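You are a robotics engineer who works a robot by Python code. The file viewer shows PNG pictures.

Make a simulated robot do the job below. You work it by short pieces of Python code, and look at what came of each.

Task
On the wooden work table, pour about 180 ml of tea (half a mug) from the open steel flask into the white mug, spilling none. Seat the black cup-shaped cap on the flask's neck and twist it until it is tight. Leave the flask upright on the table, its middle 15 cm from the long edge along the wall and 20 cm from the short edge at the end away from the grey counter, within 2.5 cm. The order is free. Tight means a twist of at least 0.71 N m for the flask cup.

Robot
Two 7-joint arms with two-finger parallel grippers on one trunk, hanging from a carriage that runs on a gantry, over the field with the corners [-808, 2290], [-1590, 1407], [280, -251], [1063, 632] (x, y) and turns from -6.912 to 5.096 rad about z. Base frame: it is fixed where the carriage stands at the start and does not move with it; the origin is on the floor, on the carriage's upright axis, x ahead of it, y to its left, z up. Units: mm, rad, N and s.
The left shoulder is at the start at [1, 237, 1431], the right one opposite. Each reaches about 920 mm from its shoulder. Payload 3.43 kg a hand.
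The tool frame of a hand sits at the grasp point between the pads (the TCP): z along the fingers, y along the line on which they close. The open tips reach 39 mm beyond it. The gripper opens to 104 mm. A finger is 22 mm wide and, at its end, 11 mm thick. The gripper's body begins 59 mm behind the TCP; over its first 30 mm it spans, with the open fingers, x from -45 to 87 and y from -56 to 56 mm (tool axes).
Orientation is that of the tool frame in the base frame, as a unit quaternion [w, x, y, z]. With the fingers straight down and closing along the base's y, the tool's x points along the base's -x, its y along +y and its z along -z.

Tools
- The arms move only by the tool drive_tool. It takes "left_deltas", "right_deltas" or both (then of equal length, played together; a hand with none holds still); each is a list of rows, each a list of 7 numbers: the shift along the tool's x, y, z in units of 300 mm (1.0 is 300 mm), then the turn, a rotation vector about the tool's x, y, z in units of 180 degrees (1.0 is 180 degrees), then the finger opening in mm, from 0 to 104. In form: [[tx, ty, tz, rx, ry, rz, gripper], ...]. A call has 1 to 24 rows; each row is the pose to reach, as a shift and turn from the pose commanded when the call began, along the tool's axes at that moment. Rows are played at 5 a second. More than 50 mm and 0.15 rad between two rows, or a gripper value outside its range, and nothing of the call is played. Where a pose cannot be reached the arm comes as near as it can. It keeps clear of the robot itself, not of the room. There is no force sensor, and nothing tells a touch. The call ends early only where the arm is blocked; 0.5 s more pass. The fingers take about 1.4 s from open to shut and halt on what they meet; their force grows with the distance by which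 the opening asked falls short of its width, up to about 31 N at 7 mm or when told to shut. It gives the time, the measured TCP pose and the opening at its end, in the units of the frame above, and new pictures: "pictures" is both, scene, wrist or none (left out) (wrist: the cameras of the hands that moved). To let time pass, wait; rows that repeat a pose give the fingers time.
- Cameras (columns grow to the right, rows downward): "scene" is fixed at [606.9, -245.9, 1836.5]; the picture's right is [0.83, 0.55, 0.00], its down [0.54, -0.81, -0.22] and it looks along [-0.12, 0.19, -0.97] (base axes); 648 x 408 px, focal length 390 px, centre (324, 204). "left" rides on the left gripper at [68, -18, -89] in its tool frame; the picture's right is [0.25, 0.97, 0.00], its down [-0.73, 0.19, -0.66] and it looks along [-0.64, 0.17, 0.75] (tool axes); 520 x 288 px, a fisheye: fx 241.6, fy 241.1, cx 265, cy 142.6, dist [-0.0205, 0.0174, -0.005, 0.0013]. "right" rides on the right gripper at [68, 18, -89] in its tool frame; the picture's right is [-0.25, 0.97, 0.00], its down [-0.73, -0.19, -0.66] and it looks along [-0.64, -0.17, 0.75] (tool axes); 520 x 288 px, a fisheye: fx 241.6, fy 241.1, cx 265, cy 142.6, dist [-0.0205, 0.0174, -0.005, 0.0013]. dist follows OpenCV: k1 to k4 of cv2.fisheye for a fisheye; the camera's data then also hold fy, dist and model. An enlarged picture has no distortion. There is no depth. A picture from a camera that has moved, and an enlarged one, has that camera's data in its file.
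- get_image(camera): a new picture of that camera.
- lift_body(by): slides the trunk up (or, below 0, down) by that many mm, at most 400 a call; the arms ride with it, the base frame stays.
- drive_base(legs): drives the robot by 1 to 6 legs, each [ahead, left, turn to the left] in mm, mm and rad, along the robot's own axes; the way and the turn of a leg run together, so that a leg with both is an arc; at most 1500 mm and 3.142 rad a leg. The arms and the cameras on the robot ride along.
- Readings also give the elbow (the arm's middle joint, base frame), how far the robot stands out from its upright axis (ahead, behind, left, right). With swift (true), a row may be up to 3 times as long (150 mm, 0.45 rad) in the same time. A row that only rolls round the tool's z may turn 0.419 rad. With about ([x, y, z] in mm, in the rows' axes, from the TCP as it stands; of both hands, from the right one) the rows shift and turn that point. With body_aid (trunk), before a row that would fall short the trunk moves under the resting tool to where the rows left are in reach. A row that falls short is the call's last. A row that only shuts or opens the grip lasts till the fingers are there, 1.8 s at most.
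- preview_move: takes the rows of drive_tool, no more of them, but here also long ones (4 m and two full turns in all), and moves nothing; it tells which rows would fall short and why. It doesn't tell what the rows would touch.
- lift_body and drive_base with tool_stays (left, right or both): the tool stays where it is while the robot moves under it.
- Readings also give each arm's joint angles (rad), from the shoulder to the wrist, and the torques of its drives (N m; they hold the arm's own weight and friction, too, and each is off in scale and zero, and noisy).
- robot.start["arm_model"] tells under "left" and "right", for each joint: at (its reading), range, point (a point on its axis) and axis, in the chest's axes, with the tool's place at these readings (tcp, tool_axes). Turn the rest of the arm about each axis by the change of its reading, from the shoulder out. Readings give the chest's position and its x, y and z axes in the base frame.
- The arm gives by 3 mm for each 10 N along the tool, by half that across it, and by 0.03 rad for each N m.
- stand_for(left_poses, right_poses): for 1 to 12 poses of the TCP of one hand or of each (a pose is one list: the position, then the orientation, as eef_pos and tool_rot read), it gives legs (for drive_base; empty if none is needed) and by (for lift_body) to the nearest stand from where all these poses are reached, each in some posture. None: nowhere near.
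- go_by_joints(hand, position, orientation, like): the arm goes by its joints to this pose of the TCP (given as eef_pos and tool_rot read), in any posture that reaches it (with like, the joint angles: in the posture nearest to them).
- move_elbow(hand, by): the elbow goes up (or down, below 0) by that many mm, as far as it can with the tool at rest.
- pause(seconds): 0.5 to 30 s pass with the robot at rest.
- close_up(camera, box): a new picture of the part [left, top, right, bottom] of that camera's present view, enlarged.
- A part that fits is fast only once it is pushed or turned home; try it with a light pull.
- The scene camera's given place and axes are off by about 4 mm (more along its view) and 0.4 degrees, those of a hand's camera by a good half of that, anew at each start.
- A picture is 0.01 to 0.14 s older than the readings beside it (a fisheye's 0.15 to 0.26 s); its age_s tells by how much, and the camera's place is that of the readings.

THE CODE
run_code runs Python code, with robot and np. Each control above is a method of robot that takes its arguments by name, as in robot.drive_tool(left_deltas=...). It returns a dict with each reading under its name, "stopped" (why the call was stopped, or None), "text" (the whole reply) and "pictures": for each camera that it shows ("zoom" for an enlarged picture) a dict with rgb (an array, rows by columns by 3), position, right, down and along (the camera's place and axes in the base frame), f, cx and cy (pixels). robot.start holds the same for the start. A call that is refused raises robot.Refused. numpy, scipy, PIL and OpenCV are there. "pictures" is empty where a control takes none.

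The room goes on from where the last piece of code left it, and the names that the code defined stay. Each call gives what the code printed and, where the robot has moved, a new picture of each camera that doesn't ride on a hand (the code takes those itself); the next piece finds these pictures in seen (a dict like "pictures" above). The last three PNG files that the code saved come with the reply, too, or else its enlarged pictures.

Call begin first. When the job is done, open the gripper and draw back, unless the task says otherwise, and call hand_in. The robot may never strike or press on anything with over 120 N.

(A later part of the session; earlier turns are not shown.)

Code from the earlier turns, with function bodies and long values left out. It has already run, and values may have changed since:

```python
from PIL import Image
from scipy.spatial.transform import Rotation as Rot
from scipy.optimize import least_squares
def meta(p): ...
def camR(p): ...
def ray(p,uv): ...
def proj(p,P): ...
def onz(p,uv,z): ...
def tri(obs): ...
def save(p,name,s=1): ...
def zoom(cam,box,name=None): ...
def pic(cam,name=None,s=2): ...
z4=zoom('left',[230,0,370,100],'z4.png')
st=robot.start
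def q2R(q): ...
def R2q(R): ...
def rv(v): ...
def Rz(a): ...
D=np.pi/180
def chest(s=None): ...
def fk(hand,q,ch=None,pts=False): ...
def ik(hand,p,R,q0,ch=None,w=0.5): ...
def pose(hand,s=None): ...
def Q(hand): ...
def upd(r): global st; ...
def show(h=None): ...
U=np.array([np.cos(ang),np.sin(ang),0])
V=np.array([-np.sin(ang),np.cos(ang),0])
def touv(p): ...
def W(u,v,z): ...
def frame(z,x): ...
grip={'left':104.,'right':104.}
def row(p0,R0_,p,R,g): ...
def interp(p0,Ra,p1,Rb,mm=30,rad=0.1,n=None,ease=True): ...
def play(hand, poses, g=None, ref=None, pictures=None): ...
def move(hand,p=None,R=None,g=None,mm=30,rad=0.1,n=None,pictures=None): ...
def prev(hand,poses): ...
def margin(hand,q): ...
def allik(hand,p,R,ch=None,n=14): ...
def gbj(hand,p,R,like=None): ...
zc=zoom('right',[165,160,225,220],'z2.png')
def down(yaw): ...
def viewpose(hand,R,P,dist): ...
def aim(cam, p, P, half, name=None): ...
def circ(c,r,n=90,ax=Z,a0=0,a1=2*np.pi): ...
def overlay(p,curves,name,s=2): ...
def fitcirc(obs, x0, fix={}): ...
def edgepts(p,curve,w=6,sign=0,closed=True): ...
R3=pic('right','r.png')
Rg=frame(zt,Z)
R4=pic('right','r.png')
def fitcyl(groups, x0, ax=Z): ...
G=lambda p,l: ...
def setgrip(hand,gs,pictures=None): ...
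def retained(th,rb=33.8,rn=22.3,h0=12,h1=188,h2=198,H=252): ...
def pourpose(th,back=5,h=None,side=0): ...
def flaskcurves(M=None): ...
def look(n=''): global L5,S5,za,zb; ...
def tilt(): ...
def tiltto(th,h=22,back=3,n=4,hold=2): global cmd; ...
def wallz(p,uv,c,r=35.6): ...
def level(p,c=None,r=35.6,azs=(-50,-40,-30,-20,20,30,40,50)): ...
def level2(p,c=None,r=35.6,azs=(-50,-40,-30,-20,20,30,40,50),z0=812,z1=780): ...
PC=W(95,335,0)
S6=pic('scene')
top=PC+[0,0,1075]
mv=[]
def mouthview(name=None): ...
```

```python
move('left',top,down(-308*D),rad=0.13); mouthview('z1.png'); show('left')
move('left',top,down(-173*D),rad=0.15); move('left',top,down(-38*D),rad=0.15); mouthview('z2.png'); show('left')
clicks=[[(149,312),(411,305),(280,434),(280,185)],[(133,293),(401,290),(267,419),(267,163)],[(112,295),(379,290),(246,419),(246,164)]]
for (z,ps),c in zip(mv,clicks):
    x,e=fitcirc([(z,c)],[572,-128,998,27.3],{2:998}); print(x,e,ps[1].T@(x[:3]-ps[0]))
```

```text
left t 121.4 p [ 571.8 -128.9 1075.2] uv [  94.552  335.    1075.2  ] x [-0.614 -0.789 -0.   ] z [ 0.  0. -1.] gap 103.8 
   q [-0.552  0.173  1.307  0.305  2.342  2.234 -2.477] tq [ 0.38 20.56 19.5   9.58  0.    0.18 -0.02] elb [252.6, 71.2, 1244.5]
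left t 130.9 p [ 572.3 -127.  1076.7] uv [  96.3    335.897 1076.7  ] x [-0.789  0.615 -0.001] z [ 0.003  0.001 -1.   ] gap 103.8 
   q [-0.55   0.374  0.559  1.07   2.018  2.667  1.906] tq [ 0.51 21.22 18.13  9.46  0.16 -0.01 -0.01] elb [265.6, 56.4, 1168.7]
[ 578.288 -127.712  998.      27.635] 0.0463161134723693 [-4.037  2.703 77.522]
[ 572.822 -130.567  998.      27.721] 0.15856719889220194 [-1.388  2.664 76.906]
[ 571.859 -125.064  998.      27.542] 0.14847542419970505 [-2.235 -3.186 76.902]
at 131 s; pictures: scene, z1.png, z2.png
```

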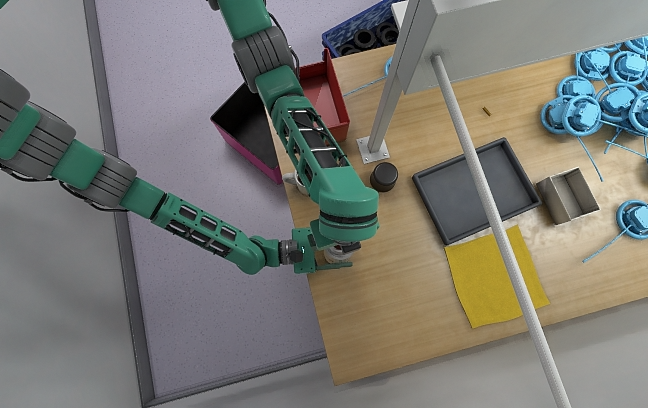

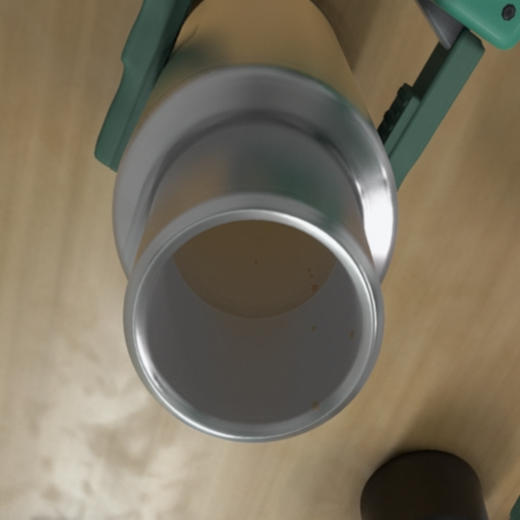

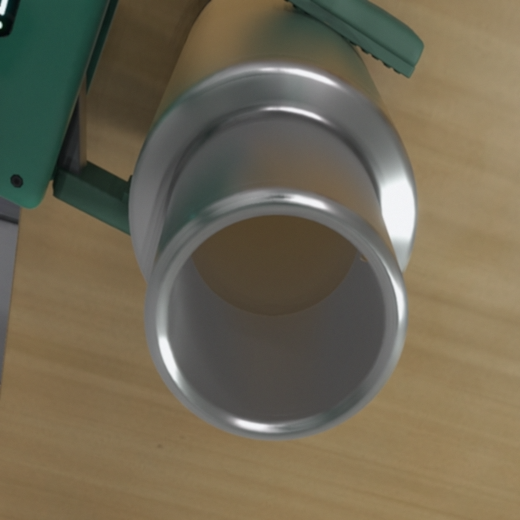

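```python
clicks+= [[(123,318),(384,316),(254,442),(254,193)],[(145,316),(408,313),(276,439),(276,189)]]
obs=[]
for (z,ps),c in zip(mv,clicks):
    x,e=fitcirc([(z,c)],[572,-128,998,27.3],{2:998}); obs.append((x,ps)); print(x,e,ps[1].T@(x[:3]-ps[0]))
def f(y): return np.concatenate([ (x[:2]-(y[:2]+(ps[1]@np.r_[y[2:4],0])[:2])) for x,ps in obs])
s=least_squares(f,[572,-128,0,0]); print(s.x,s.fun)
NECK=s.x[:2].copy(); camoff=s.x[2:4].copy()
CAP=np.array([573,120,0.]); print(touv(CAP))
for yaw in (-130,-90,-42,0,20): print(yaw,[ik('left',CAP+[0,0,z],down(yaw*D),Q('left')+np.r_[np.zeros(6),(yaw+38)*D]) for z in (900,805)])
```

```text
[ 578.288 -127.712  998.      27.635] 0.0463161134723693 [-4.037  2.703 77.522]
[ 572.822 -130.567  998.      27.721] 0.15856719889220194 [-1.388  2.664 76.906]
[ 571.859 -125.064  998.      27.542] 0.14847542419970505 [-2.235 -3.186 76.902]
[ 577.041 -121.846  998.      27.758] 0.009263183624537596 [-8.786  0.197 77.2  ]
[ 578.776 -128.552  998.      27.845] 0.10194863897370521 [-5.965  2.555 78.714]
[ 574.999 -126.387   -4.096    0.902] [-0.493  0.488 -0.379 -0.391  0.642 -0.492  0.238  0.755 -0.008 -0.359]
[280.612 500.331   0.   ]
-130 [(array([-0.1  ,  0.045,  0.398,  1.282,  2.401,  2.139,  0.233]), np.float64(0.0013998137246430174)), (array([-0.1  ,  0.125,  0.266,  1.093,  2.584,  1.79 ,  0.415]), np.float64(0.0017630064150766893))]
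-90 [(array([-0.1  ,  0.045,  0.398,  1.282,  2.401,  2.139,  0.931]), np.float64(0.0013998119878486832)), (array([-0.1  ,  0.125,  0.266,  1.093,  2.584,  1.79 ,  1.113]), np.float64(0.0017630012488032338))]
-42 [(array([-0.1  ,  0.045,  0.398,  1.282,  2.401,  2.139,  1.769]), np.float64(0.001399808758166465)), (array([-0.1  ,  0.125,  0.266,  1.093,  2.584,  1.79 ,  1.951]), np.float64(0.0017630012075177451))]
0 [(array([-0.1  ,  0.045,  0.398,  1.282,  2.401,  2.139,  2.502]), np.float64(0.0013998085383289199)), (array([-0.1  ,  0.125,  0.266,  1.093,  2.584,  1.79 ,  2.684]), np.float64(0.001763002422999221))]
20 [(array([-0.1  ,  0.045,  0.398,  1.282,  2.401,  2.139,  2.851]), np.float64(0.0013998120291495305)), (array([-0.097,  0.356, -0.225,  1.386,  2.564,  1.839,  3.002]), np.float64(2.3142441564243335))]
at 131 s; pictures: none, as the robot has not moved
```

```python
def crop(p,box,name,s=5):
    im=Image.fromarray(p['rgb']).crop(box); im.resize((im.width*s,im.height*s),Image.LANCZOS).save(name)
crop(R4,(0,0,160,120),'z1.png',6); crop(R3,(0,0,160,120),'z2.png',6)
S7=pic('scene'); zq=zoom('scene',[360,0,480,120],'z3.png'); print(meta(zq))
for v in (531,560,585):
    d=ray(S7,(403,93)); t=(v-touv(S7['position'])[1])/(d@V); print(touv(S7['position']+t*d))
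```

```text
{'position': array([ 606.9, -245.9, 1836.5]), 'right': array([0.834, 0.551, 0.   ]), 'down': array([ 0.537, -0.813, -0.224]), 'along': array([-0.123,  0.187, -0.975]), 'f': 1325.7, 'cx': -2.4, 'cy': 693.6, 'age_s': 0.057}
[ 254.418  531.    1205.675]
[ 276.005  560.    1144.749]
[ 294.615  585.    1092.226]
at 131 s; pictures: z1.png, z2.png, z3.png
```

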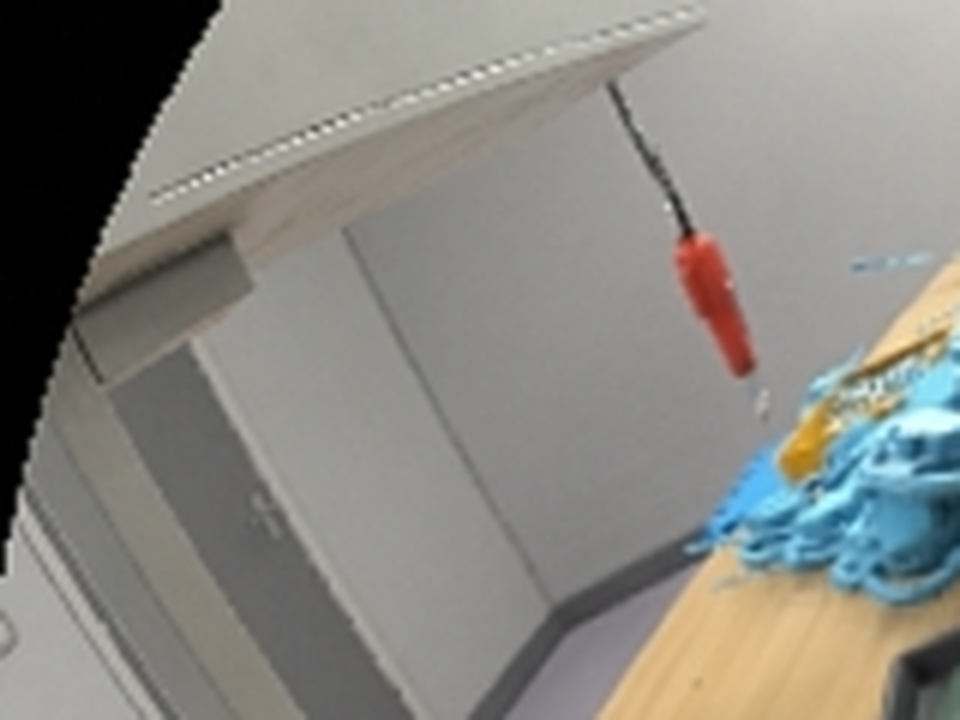

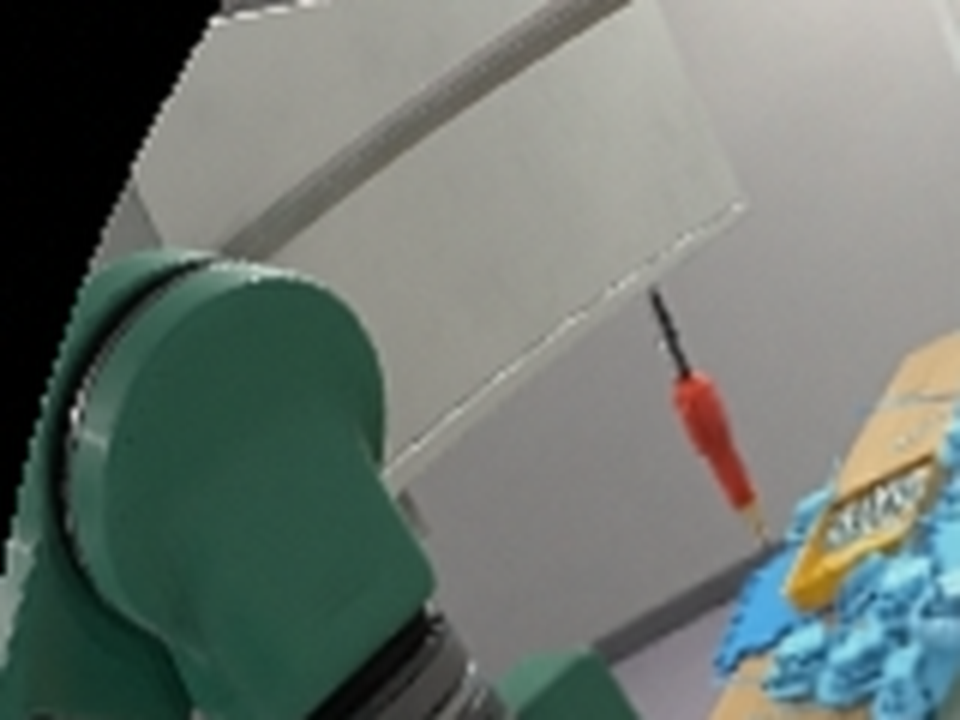

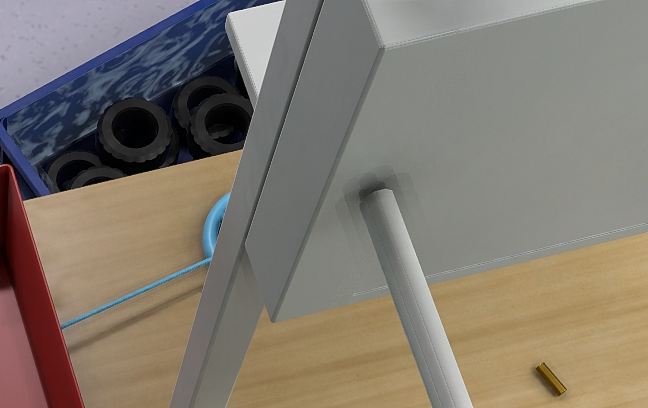

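```python
print(fitcirc([(zc,[(130,232),(262,117),(318,150),(185,280),(200,135)]),(z4,[(107,375),(227,375),(167,433),(167,320)])],[573,120,803,29]))
print(fitcirc([(zc,[(215,372),(260,385),(340,358),(396,275)]),(z4,[(102,335),(163,277),(223,335)])],[573,120,752,33],{2:751}))
def lean(yaw,a): # wrist displaced toward -U by angle a
    return rv(-V*a*D)@down(yaw*D)
Rc=lean(-132,20); print(Rc[:,2]@U,Rc[:,0]@U)
path=[(W(150,470,1076),down(-90*D)),(W(180,490,980),Rc),(W(190,495,880),Rc),(W(280,500,875),Rc),(W(280,500,800),Rc)]
print(prev('left',path))
move('left',*path[0]); move('left',*path[1]); move('left',*path[2]); show('left')
```

```text
(array([570.24 , 121.258, 809.735,  34.281]), np.float64(1.1232371007724002))
(array([568.997, 119.952, 751.   ,  38.005]), np.float64(1.0741603935044708))
0.34202014332566866 0.9396911895525638
every row is in reach
left t 138.3 p [517.8  49.5 881. ] uv [191.274 494.335 881.   ] x [0.629 0.699 0.34 ] z [ 0.225  0.255 -0.94 ] gap 103.8 
   q [-0.429 -0.387  0.831  1.152  2.243  1.808  0.709] tq [ 0.48 11.19 16.88 10.21 -0.31 -0.25 -0.06] elb [124.6, 152.5, 1113.3]
at 138 s; pictures: scene
```

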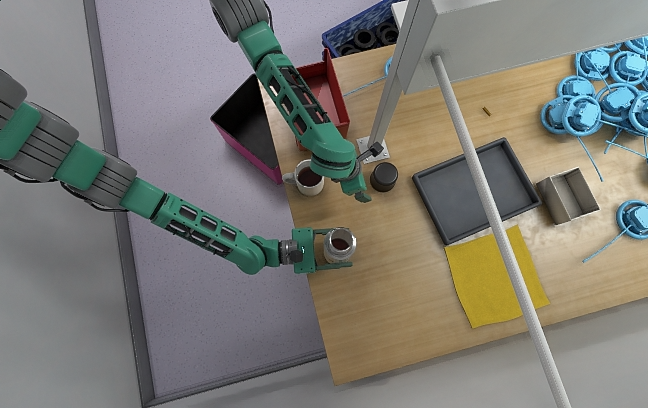

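```python
move('left',W(280,500,878),Rc,mm=15); show('left')
L8=pic('left','l.png'); zc3=aim('left',L8,CAP+[0,0,790],60,'z1.png')
S8=pic('scene'); zb=aim('scene',S8,CAP+[0,0,900],170,'z2.png')
```

```text
move error [-2.237  2.176 -0.2  ] 0.005054612589809238
left t 140.5 p [570.6 121.5 877.8] uv [280.126 503.119 877.8  ] x [0.627 0.699 0.343] z [ 0.232  0.253 -0.939] gap 103.8 
   q [-0.232 -0.271  0.784  1.07   2.32   1.691  0.579] tq [ 0.53 13.18 17.27 10.01 -0.27 -0.34 -0.02] elb [154.3, 152.4, 1112.4]
at 141 s; pictures: scene, l.png, z1.png, z2.png
```

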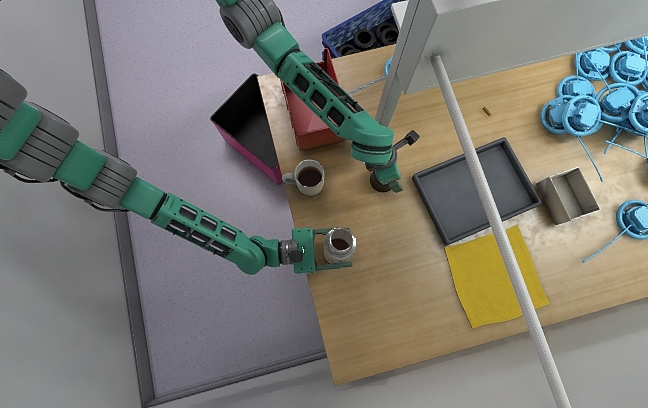

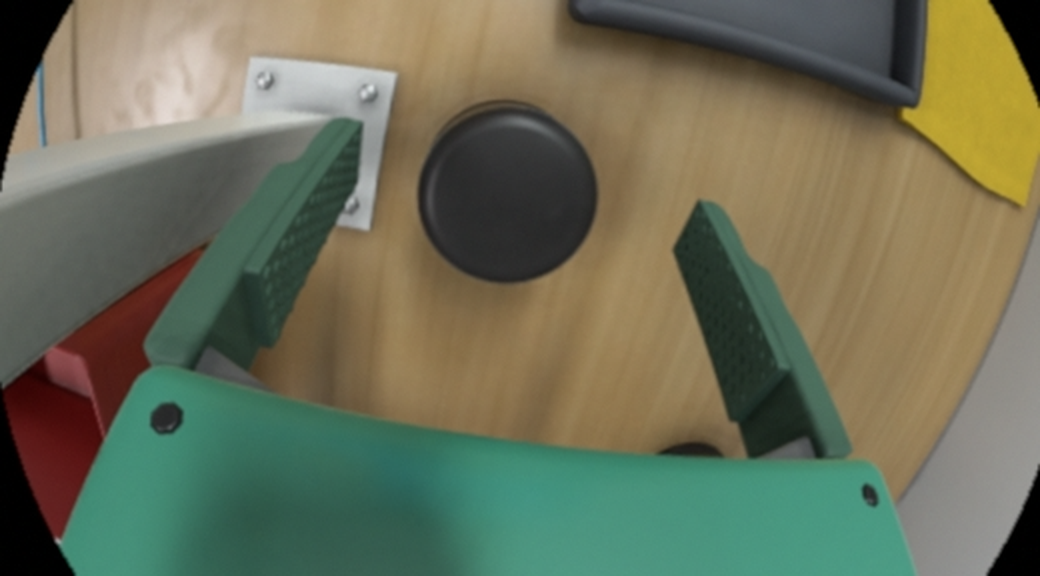

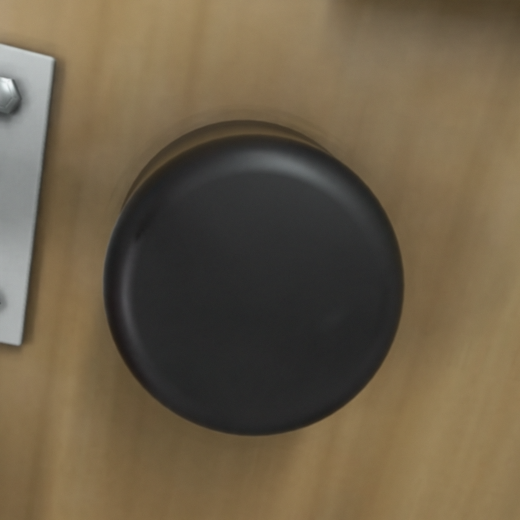

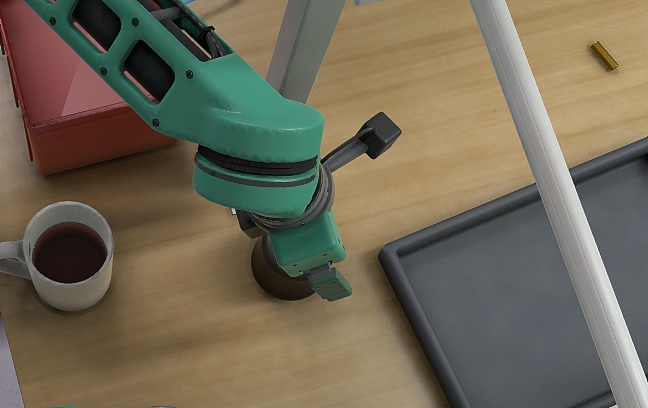

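```python
x,e=fitcirc([(zc3,[(104,283),(404,285),(254,436),(256,135)])],[572,120,805,33],{2:805}); p,R=pose('left')
c=x[:3]-R@np.r_[camoff[0]+1,camoff[1],0]; print(x,e,c,touv(c))
x2,e=fitcirc([(zc3,[(104,283),(404,285),(254,436),(256,135)]),(zc,[(130,232),(262,117),(318,150),(200,135)]),(z4,[(107,375),(227,375),(167,433)])],[572,120,805,33]); print(x2,e)
CAP=np.r_[c[:2],0]
```

```text
[569.574 121.181 805.     34.44 ] 0.06693846013758353 [570.844 123.949 806.059] [282.112 504.573 806.059]
[570.211 121.473 809.662  34.081] 0.6606832020147251
at 141 s; pictures: none, as the robot has not moved
```

```python
CAP=np.array([571,122.5,0.])
pc=CAP+[0,0,792]-17*Rc[:,2]
move('left',pc+[0,0,50],Rc,mm=15,g=96); move('left',pc,Rc,mm=12); show('left')
L9=pic('left','l.png')
setgrip('left',[86,78,72,66,0,0]); show('left')
L9=pic('left','l2.png')
```

```text
left t 143.3 p [567.3 117.2 808.2] uv [274.721 502.703 808.2  ] x [0.629 0.699 0.341] z [ 0.227  0.254 -0.94 ] gap 96.0 
   q [-0.241 -0.18   0.639  0.962  2.382  1.506  0.714] tq [ 0.39 13.01 16.82  9.82 -0.34 -0.12 -0.05] elb [160.2, 150.2, 1103.2]
left t 145.4 p [567.1 117.2 808. ] uv [274.588 502.852 808.   ] x [0.629 0.699 0.341] z [ 0.227  0.254 -0.94 ] gap 71.8 
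   q [-0.241 -0.18   0.639  0.962  2.382  1.506  0.714] tq [ 0.26 13.74 16.73  9.59 -0.39 -0.14 -0.05] elb [161.6, 153.2, 1104.8]
at 145 s; pictures: scene, l.png, l2.png
```

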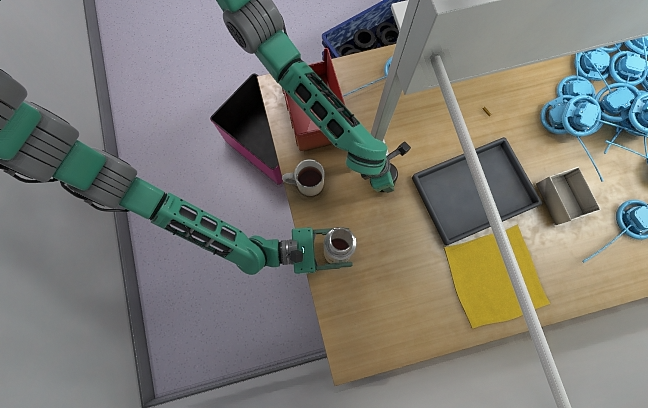

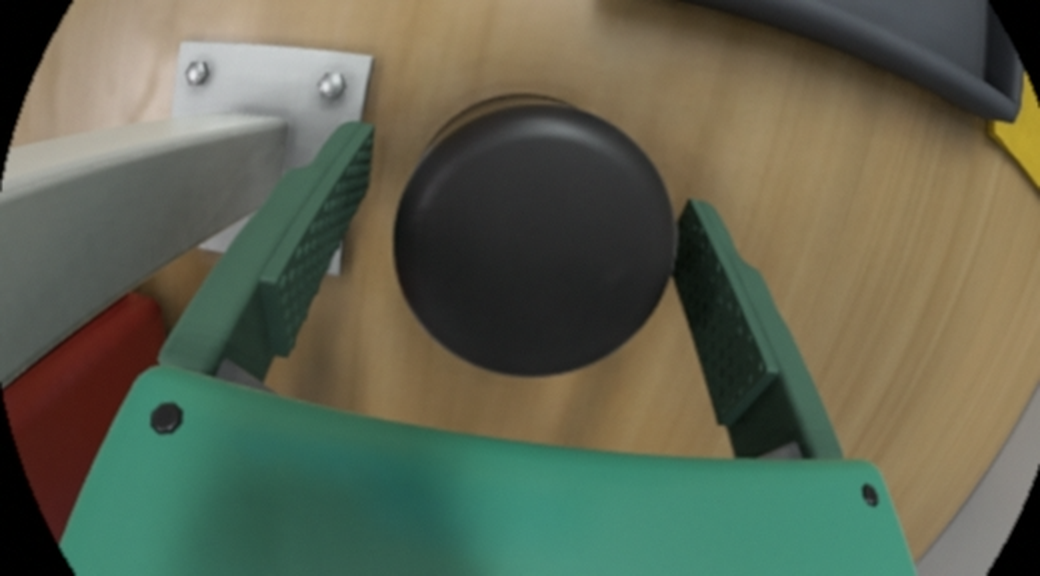

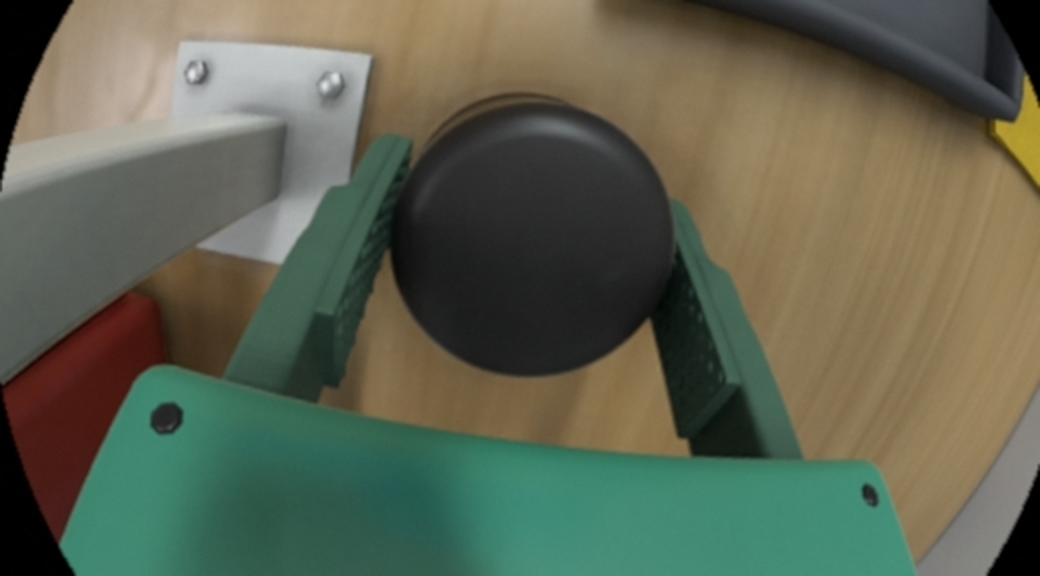

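```python
p0,_=pose('left')
move('left',p0+[0,0,18],Rc,mm=8)
CAP2=W(205,478,0); pn=p0+(CAP2-CAP)
move('left',pn+[0,0,18],Rc,mm=15); L9=pic('left','l.png')
move('left',pn+[0,0,0.3],Rc,mm=5); show('left')
setgrip('left',[70,76,84,96,96])
move('left',pn+[0,0,62],Rc,mm=15)
move('left',CAP2+[0,0,875],down(-132*D),mm=15); show('left')
L9=pic('left','l2.png'); zc4=aim('left',L9,CAP2+[0,0,795],60,'z1.png')
```

```text
left t 150.1 p [537.   43.5 809.3] uv [199.63  476.037 809.3  ] x [0.629 0.699 0.341] z [ 0.227  0.254 -0.94 ] gap 71.8 
   q [-0.422 -0.192  0.634  0.981  2.332  1.585  0.857] tq [ 0.35 12.48 15.91  9.46 -0.14 -0.24 -0.04] elb [151.4, 139.7, 1100.2]
move error [-3.025 -1.508 -0.1  ] 0.0063222131184768205
left t 154.8 p [536.1  47.3 874.9] uv [201.858 479.244 874.9  ] x [0.669 0.743 0.006] z [ 0.005  0.004 -1.   ] gap 95.9 
   q [-0.267 -0.199  0.78   1.014  2.506  1.939  0.475] tq [ 0.43 14.66 17.36  9.42  0.03  0.12 -0.05] elb [170.2, 141.9, 1119.0]
at 155 s; pictures: scene, l.png, l2.png, z1.png
```

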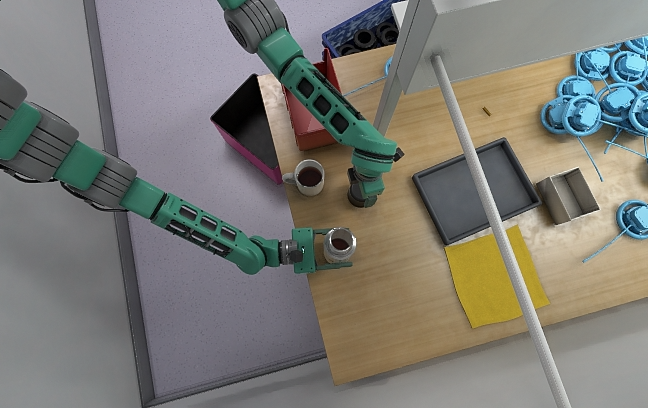

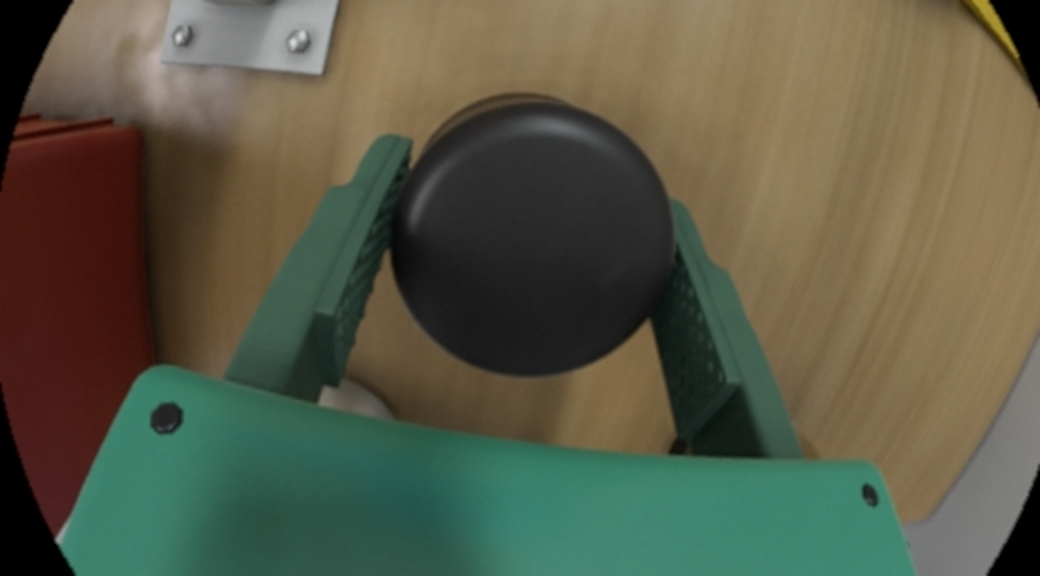

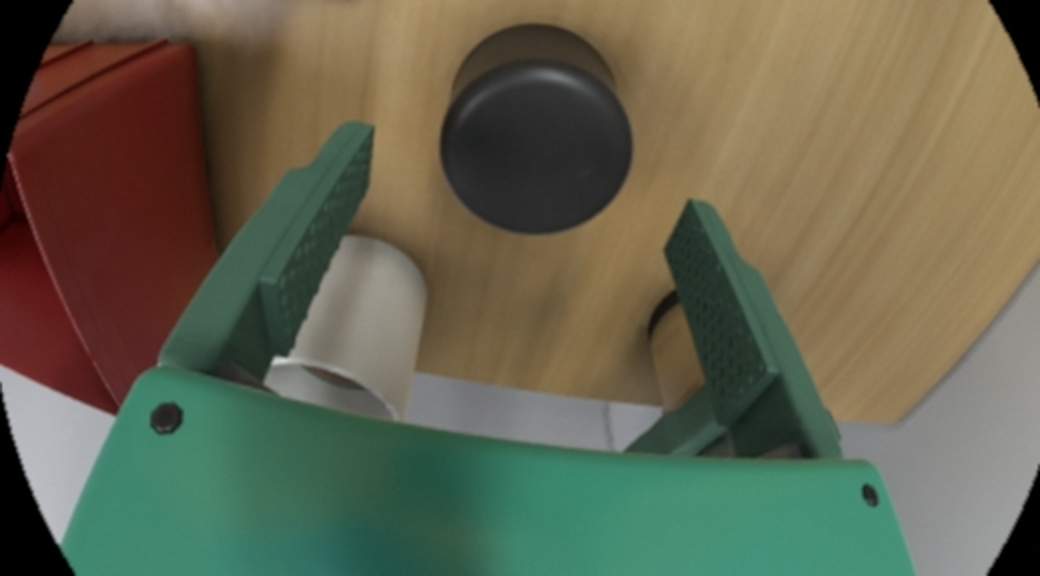

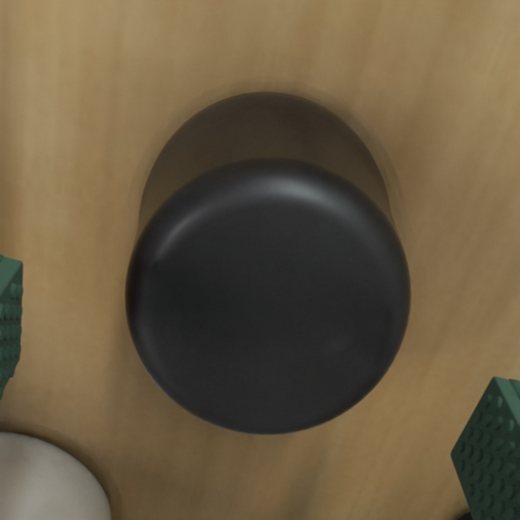

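```python
x,e=fitcirc([(zc4,[(125,296),(411,296),(268,434),(268,159)])],[540,50,809,34],{2:809}); p,R=pose('left')
c=x[:3]-R@np.r_[camoff[0]+1,camoff[1],0]; print(x,e,c,CAP2)
def settle(hand,p,R,tol=0.9,n=3):
    for i in range(n):
        a,B=pose(hand)
        if np.linalg.norm(a-p)<tol and np.linalg.norm(Rot.from_matrix(B.T@R).as_rotvec())<0.006: break
        play(hand,[(p,R)]*2)
CAP2=np.r_[c[:2],0]
move('left',CAP2+[0,0,808],down(-132*D),mm=12); settle('left',CAP2+[0,0,808],down(-132*D)); show('left')
setgrip('left',[86,78,72,66,60]); pa=pose('left')[0]; show('left')
setgrip('left',[72,80,92,92])
move('left',CAP2+[0,0,815],down(-42*D),rad=0.13); move('left',CAP2+[0,0,808],down(-42*D),mm=5); settle('left',CAP2+[0,0,808],down(-42*D)); show('left')
L9=pic('left','l.png')
setgrip('left',[84,78,72,66,0,0]); show('left')
L10=pic('left','l2.png'); zc5=aim('left',L10,CAP2+[0,0,795],50,'z1.png'); Pcap,Rcap=pose('left')
```

```text
[538.031  43.273 809.     34.613] 0.21970747764438592 [539.432  46.178 809.019] [539.125  48.808   0.   ]
move error [ 2.568 -0.778 -1.5  ] 0.004351906532437345
left t 158.4 p [539.1  45.  809.5] uv [202.149 475.475 809.5  ] x [ 0.669  0.743 -0.002] z [-0.002 -0.001 -1.   ] gap 95.9 
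   q [-0.265 -0.089  0.627  0.89   2.615  1.719  0.578] tq [ 0.45 14.59 17.12  9.58  0.    0.16 -0.06] elb [187.3, 143.9, 1112.8]
left t 160.3 p [538.9  44.9 809.3] uv [201.941 475.558 809.3  ] x [ 0.668  0.744 -0.002] z [-0.002 -0.001 -1.   ] gap 72.1 
   q [-0.265 -0.089  0.627  0.89   2.615  1.719  0.579] tq [ 0.42 14.94 16.94  9.51  0.05  0.02  0.01] elb [187.3, 143.9, 1112.8]
left t 167.8 p [539.6  46.6 807.6] uv [203.674 476.172 807.6  ] x [-0.744  0.668  0.005] z [-0.002  0.005 -1.   ] gap 92.0 
   q [-0.265 -0.038  0.508  0.981  2.599  1.751  2.133] tq [ 0.31 14.85 16.56  9.51  0.03  0.05 -0.01] elb [182.4, 143.9, 1102.7]
left t 169.9 p [539.1  46.3 807.3] uv [203.117 476.344 807.3  ] x [-0.744  0.668  0.005] z [ 0.002  0.01  -1.   ] gap 73.8 
   q [-0.269 -0.045  0.508  0.988  2.595  1.745  2.14 ] tq [ 0.32 15.08 16.65  9.59  0.04  0.05  0.  ] elb [182.6, 144.1, 1103.1]
at 170 s; pictures: scene, l.png, l2.png, z1.png
```

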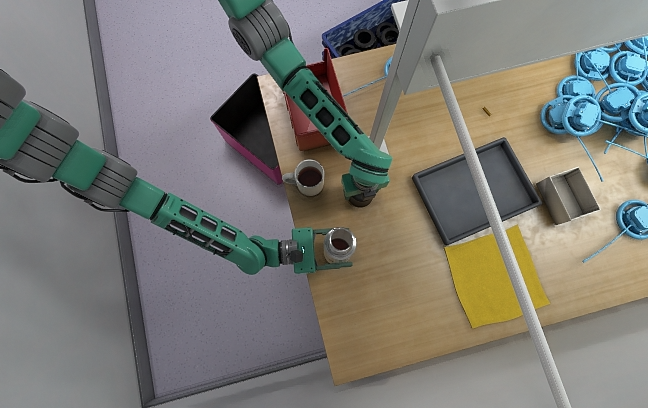

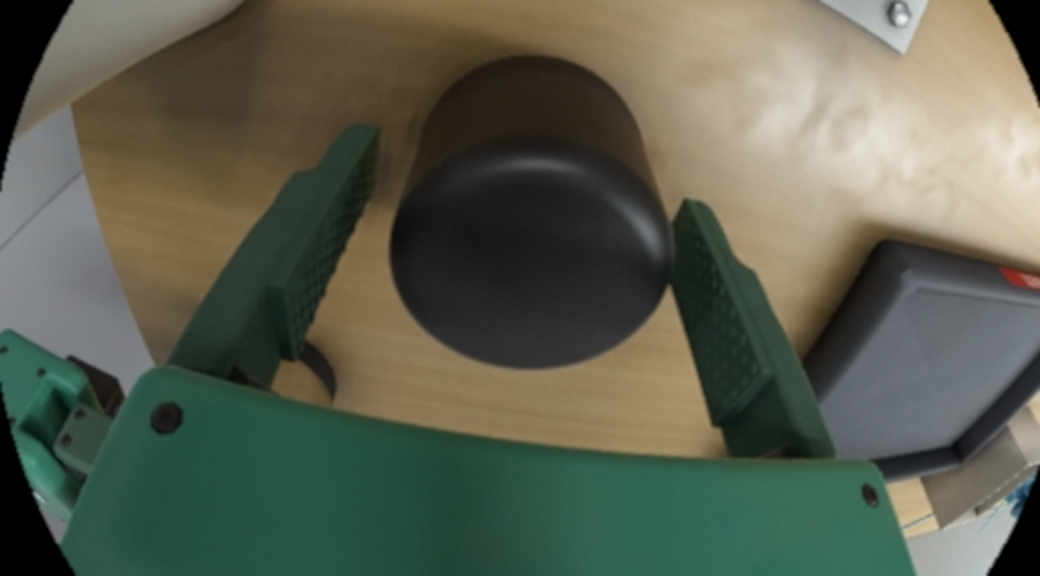

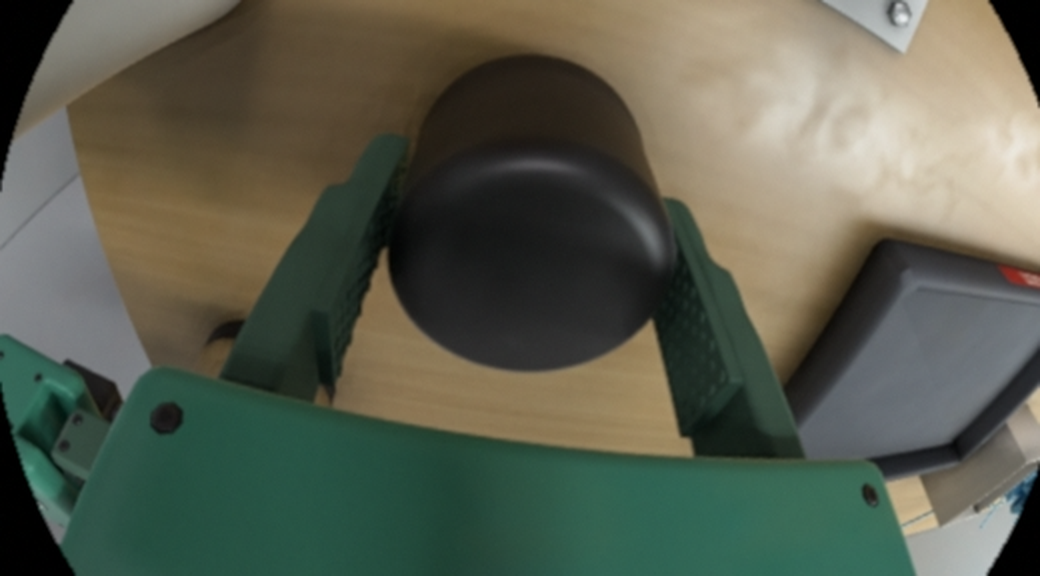

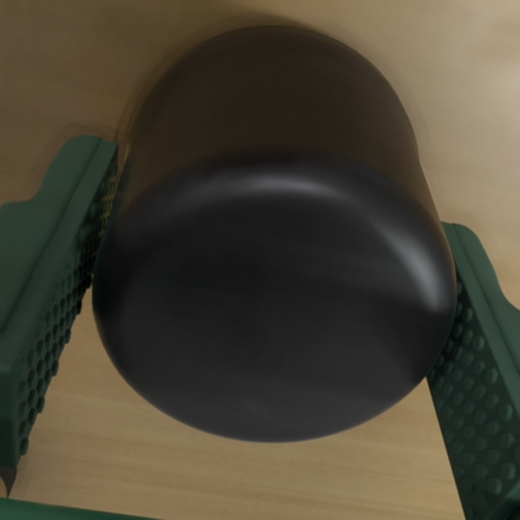

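```python
def intool(z,ps):
    p,R=ps; q=dict(z); q['position']=R.T@(z['position']-p)
    for k in ('right','down','along'): q[k]=R.T@z[k]
    return q
zt5=intool(zc5,(Pcap,Rcap))
print('bottom',fitcirc([(zt5,[(137,115),(190,52),(272,26),(350,48),(405,110)])],[0,0,57,37],{2:57}))
print('top',fitcirc([(zt5,[(92,295),(457,295),(275,442),(150,400),(400,405)])],[0,0,-2,34],{2:-2}))
print('top',fitcirc([(zt5,[(92,295),(457,295),(275,442),(150,400),(400,405)])],[0,0,-2,34],{2:-4}))
move('left',CAP2+[0,0,890],down(-42*D),mm=15)
move('left',W(150,465,1085),down(-42*D),mm=25)
NK=np.r_[NECK,0]
print(prev('left',[(NK+[0,0,1085],down(5*D)),(NK+[0,0,1000],down(5*D))]))
move('left',NK+[0,0,1085],down(5*D),mm=20); settle('left',NK+[0,0,1085],down(5*D)); show()
L11=pic('left','l.png'); zc6=aim('left',L11,NK+[0,0,1050],60,'z1.png')
```

```text
bottom (array([-1.452,  1.741, 57.   , 37.87 ]), np.float64(0.09278576031880163))
top (array([-2.234,  2.786, -2.   , 34.497]), np.float64(0.2941934339115349))
top (array([-0.578,  2.348, -4.   , 33.699]), np.float64(0.28800815438397365))
every row is in reach
left t 179.0 p [ 575.8 -126.1 1086.1] uv [  99.307  333.893 1086.1  ] x [-0.996 -0.09   0.002] z [-0.002 -0.002 -1.   ] gap 73.8 
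   q [-0.543  0.323  0.703  0.941  2.093  2.585  2.723] tq [ 0.62 21.73 19.14  9.22  0.    0.14 -0.08] elb [267.0, 61.2, 1186.1]
right t 179.0 p [ 572.5 -129.6  847.2] uv [ 94.498 334.012 847.2  ] x [-0.001 -0.002  1.   ] z [0.787 0.616 0.002] gap 74.4 
   q [-0.131 -0.091  0.04   1.084  2.513 -0.862  0.932] tq [ 0.49  9.72  9.36  8.7   0.69 -0.73 -0.1 ] elb [100.9, -301.9, 1071.4]
at 179 s; pictures: scene, l.png, z1.png
```

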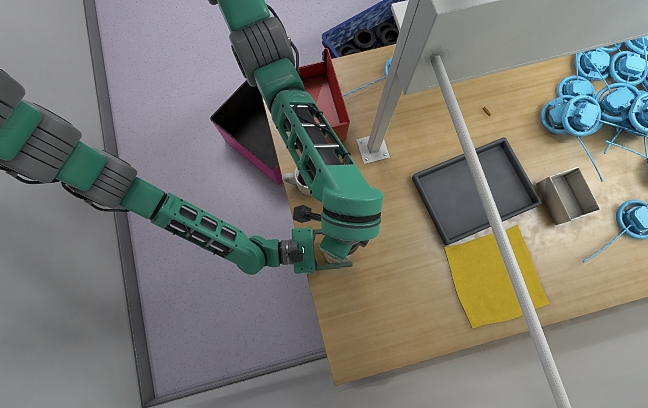

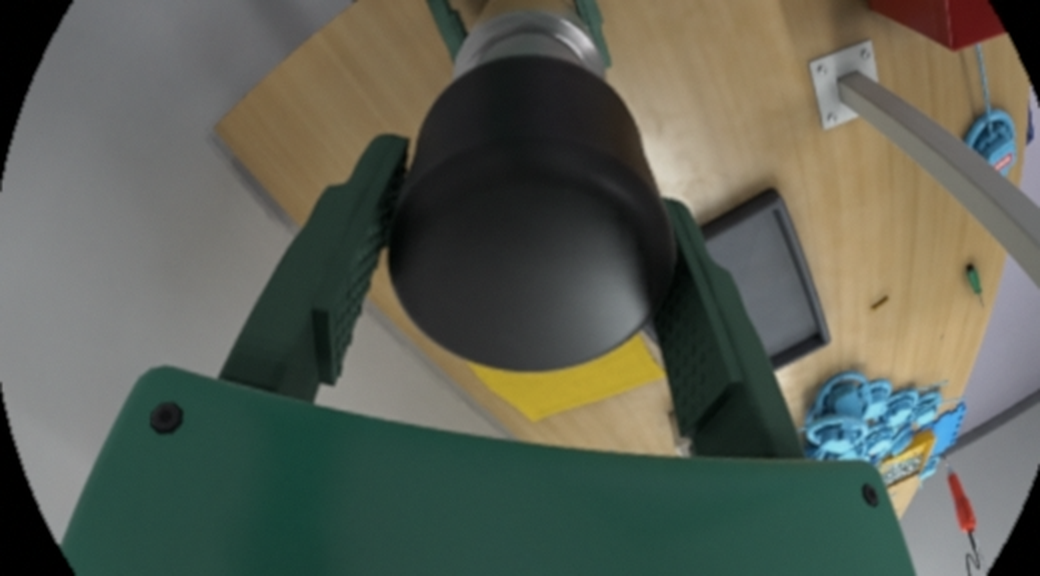

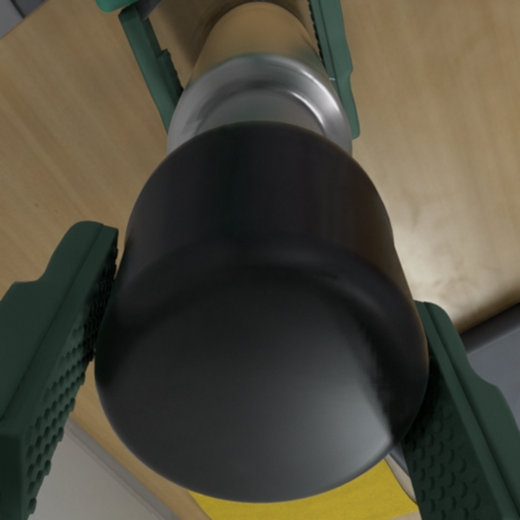

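```python
Rk=down(5*D)
def step(hand,dz=0,yaw=0,dxy=(0,0),n=1,hold=1):
    # relative step from the commanded pose; dz down along tool, yaw clockwise seen from above (deg)
    p,R=pose(hand); t=R.T@np.array([dxy[0],dxy[1],-dz])
    rows=[[*(t*min(i,n)/n/300),0,0,yaw/180*min(i,n)/n,grip[hand]] for i in range(1,n+1+hold)]
    return upd(robot.drive_tool(**{hand+'_deltas':[[float(a) for a in r] for r in rows]}))
def rep(tag=''):
    p,R=pose('left'); pr,Rr=pose('right')
    print(tag,'L',p-NK,'z',R[:2,2],'yaw %.1f'%np.degrees(np.arctan2(-R[1,0],-R[0,0])),'gap',st['left_finger_gap'],'tq',np.array(st['left_joint torques']),'| R',pr-NK,np.array(st['right_joint torques'])[[0,4,5,6]])
move('left',NK+[0,0,1066],Rk,mm=8); settle('left',NK+[0,0,1066],Rk); rep()
for i in range(6):
    step('left',dz=8,n=2); rep(i)
    if st['left_joint torques'][1]<17: break
L11=pic('left','l.png'); zc6=aim('left',L11,NK+[0,0,975],60,'z1.png')
```

```text
L [   0.501   -1.713 1068.3  ] z [0. 0.] yaw 5.2 gap 73.8 tq [ 0.82 21.56 18.82  9.37  0.16  0.16 -0.08] | R [ -2.499  -3.213 847.2  ] [ 0.03  0.76 -0.66  0.03]
0 L [   0.601   -0.513 1059.2  ] z [0. 0.] yaw 5.2 gap 73.8 tq [ 0.47 20.86 19.26  9.88  0.12  0.01  0.  ] | R [ -2.499  -3.213 847.2  ] [ 0.35  0.43 -0.53  0.01]
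1 L [  -0.099    0.387 1050.5  ] z [0. 0.] yaw 5.2 gap 73.8 tq [ 0.32 21.55 18.49  9.7   0.15  0.02  0.01] | R [ -2.499  -3.213 847.2  ] [ 0.46  0.82 -0.71  0.02]
2 L [   0.101   -1.613 1043.4  ] z [0. 0.] yaw 5.2 gap 73.8 tq [ 0.68 21.02 19.05  9.82  0.03  0.19 -0.07] | R [ -2.499  -3.213 847.2  ] [ 0.17  0.58 -0.47  0.06]
3 L [   0.101    0.487 1035.2  ] z [0. 0.] yaw 5.2 gap 73.8 tq [ 0.32 20.88 18.68  9.95  0.06 -0.06  0.02] | R [ -2.499  -3.213 847.2  ] [ 0.35  0.68 -0.78  0.03]
4 L [   0.401   -0.313 1026.3  ] z [0. 0.] yaw 5.2 gap 73.8 tq [ 0.51 21.07 18.92 10.02  0.16  0.05  0.01] | R [ -2.499  -3.313 847.2  ] [ 0.39  0.44 -0.35  0.06]
5 L [   0.001   -0.913 1019.2  ] z [0. 0.] yaw 5.2 gap 73.8 tq [ 0.36 21.04 18.96 10.    0.16  0.03  0.  ] | R [ -2.499  -3.313 847.2  ] [-0.05  0.47 -0.37  0.04]
at 187 s; pictures: scene, l.png, z1.png
```

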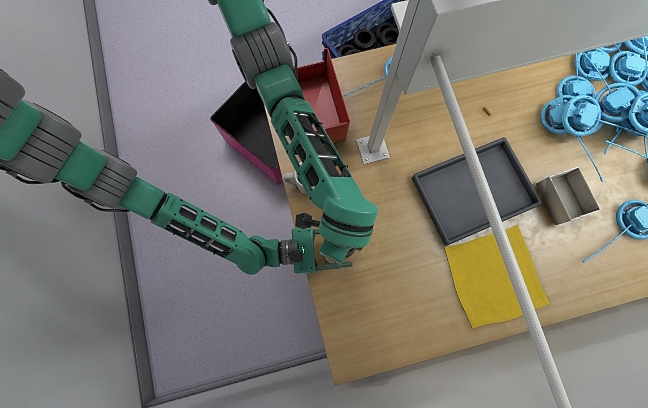

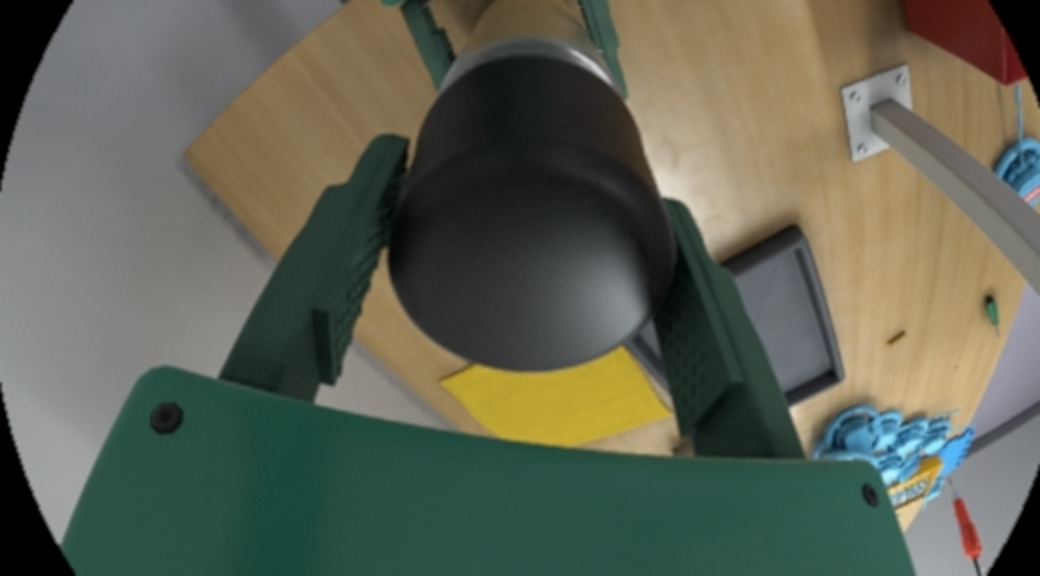

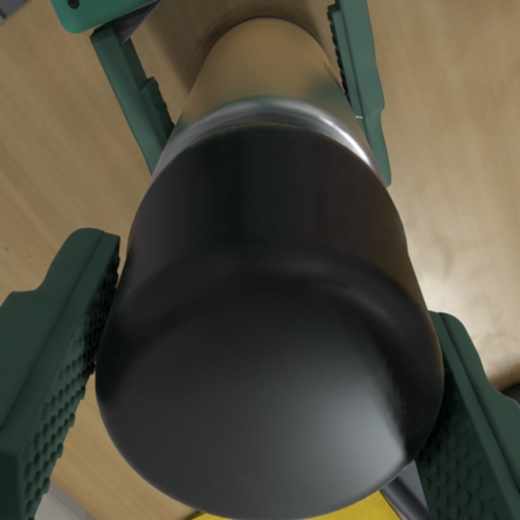

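```python
for i in range(10):
    step('left',dz=2,n=1); rep(i)
    t=st['left_joint torques']
    if t[1]+t[2]<36.5: break
L11=pic('left','l.png'); zc6=aim('left',L11,NK+[0,0,955],50,'z1.png')
```

```text
0 L [   0.001   -0.513 1016.1  ] z [0. 0.] yaw 5.2 gap 73.8 tq [ 0.41 21.57 18.71 10.06  0.14  0.02  0.  ] | R [ -2.499  -3.313 847.2  ] [-0.11  0.37 -0.32  0.06]
1 L [  -0.599   -0.113 1013.3  ] z [0. 0.] yaw 5.2 gap 73.8 tq [ 0.45 21.58 18.83  9.91  0.13  0.04  0.01] | R [ -2.499  -3.313 847.2  ] [ 0.36  0.46 -0.36  0.1 ]
2 L [  -0.699    0.087 1012.8  ] z [0. 0.] yaw 5.2 gap 73.8 tq [ 0.43 21.75 18.75  9.83  0.13  0.03 -0.02] | R [ -2.499  -3.313 847.2  ] [ 0.39  0.44 -0.46  0.13]
3 L [  -0.599   -0.813 1010.7  ] z [-0.002  0.002] yaw 5.2 gap 73.8 tq [ 1.04 21.01 18.85 10.02  0.07 -0.12 -0.06] | R [ -2.399  -3.313 847.3  ] [-0.23  0.65 -0.45 -0.06]
4 L [   0.801   -0.113 1010.8  ] z [-0.008 -0.   ] yaw 5.2 gap 73.8 tq [ 0.44 20.19 16.89  8.57 -0.1  -0.45  0.06] | R [ -1.699  -3.213 845.4  ] [ 0.35  0.51 -0.87  0.02]
5 L [   0.001   -1.813 1010.9  ] z [-0.008  0.002] yaw 5.2 gap 73.8 tq [ 0.63 18.68 15.3   7.3   0.18 -0.63  0.02] | R [ -1.699  -3.413 845.3  ] [-0.29  0.36 -0.86 -0.02]
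at 191 s; pictures: scene, l.png, z1.png
```

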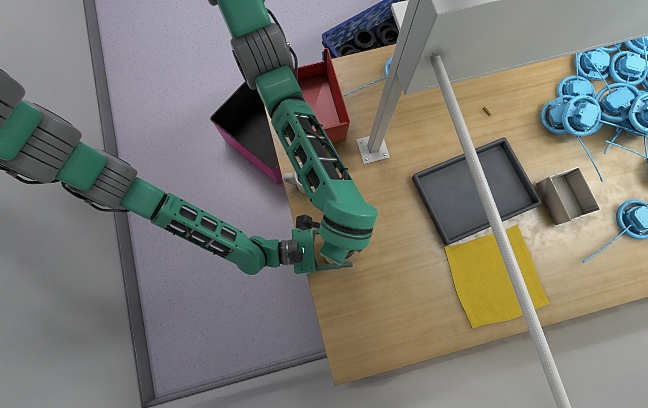

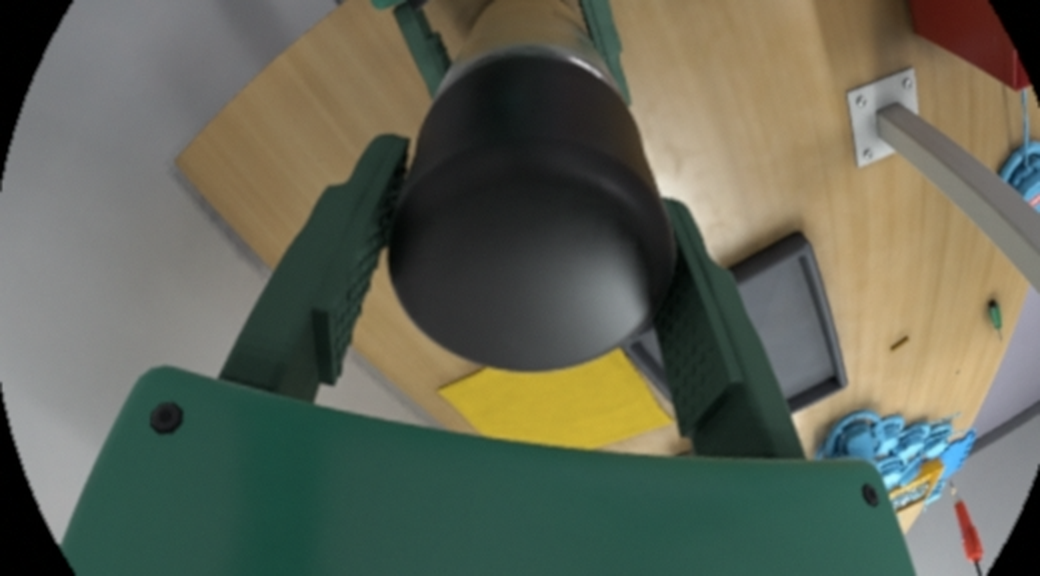

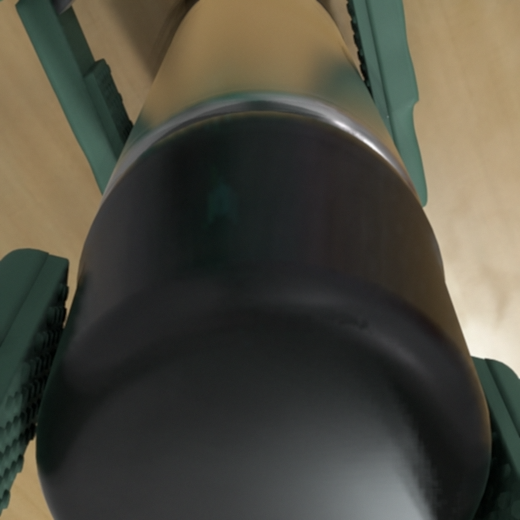

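```python
turned=0
for i in range(6):
    step('left',dz=0.15,yaw=20,n=3); turned+=20; rep(turned)
    if abs(st['left_joint torques'][6])>0.6: break
L11=pic('left','l.png'); zc6=aim('left',L11,NK+[0,0,955],50,'z1.png')
```

```text
20 L [   0.701   -0.813 1009.9  ] z [-0.006  0.001] yaw -14.6 gap 73.8 tq [ 1.18 18.5  15.85  7.61 -0.17 -0.42 -0.06] | R [ -1.599  -3.113 845.4  ] [-0.43  0.36 -0.62  0.09]
40 L [   0.101   -1.613 1011.3  ] z [-0.003  0.003] yaw -34.6 gap 73.8 tq [ 1.45 18.16 16.54  8.1   0.01 -0.3  -0.16] | R [ -1.799  -3.313 845.3  ] [ 0.03  0.59 -0.6  -0.14]
60 L [   0.101   -1.613 1011.   ] z [0.    0.004] yaw -54.8 gap 73.8 tq [ 0.73 17.87 16.75  8.22  0.   -0.17 -0.12] | R [ -1.799  -3.313 845.3  ] [ 0.1   0.4  -0.72 -0.11]
80 L [   0.501   -1.513 1010.8  ] z [0. 0.] yaw -74.6 gap 73.8 tq [ 1.01 17.55 16.06  7.81 -0.11 -0.5  -0.12] | R [ -1.599  -3.313 845.3  ] [-0.61  0.36 -0.95 -0.08]
100 L [   0.001   -0.313 1009.4  ] z [ 0.003 -0.   ] yaw -94.6 gap 73.8 tq [ 0.27 18.24 16.72  8.16 -0.2  -0.18 -0.06] | R [ -1.799  -3.313 845.3  ] [-0.03  0.6  -0.83 -0.03]
120 L [   0.301   -0.513 1009.1  ] z [ 0.004 -0.002] yaw -114.7 gap 73.8 tq [ 0.67 18.33 16.35  7.79 -0.06 -0.35 -0.06] | R [ -1.699  -3.313 845.3  ] [ 0.17  0.53 -0.99  0.07]
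at 197 s; pictures: scene, l.png, z1.png
```

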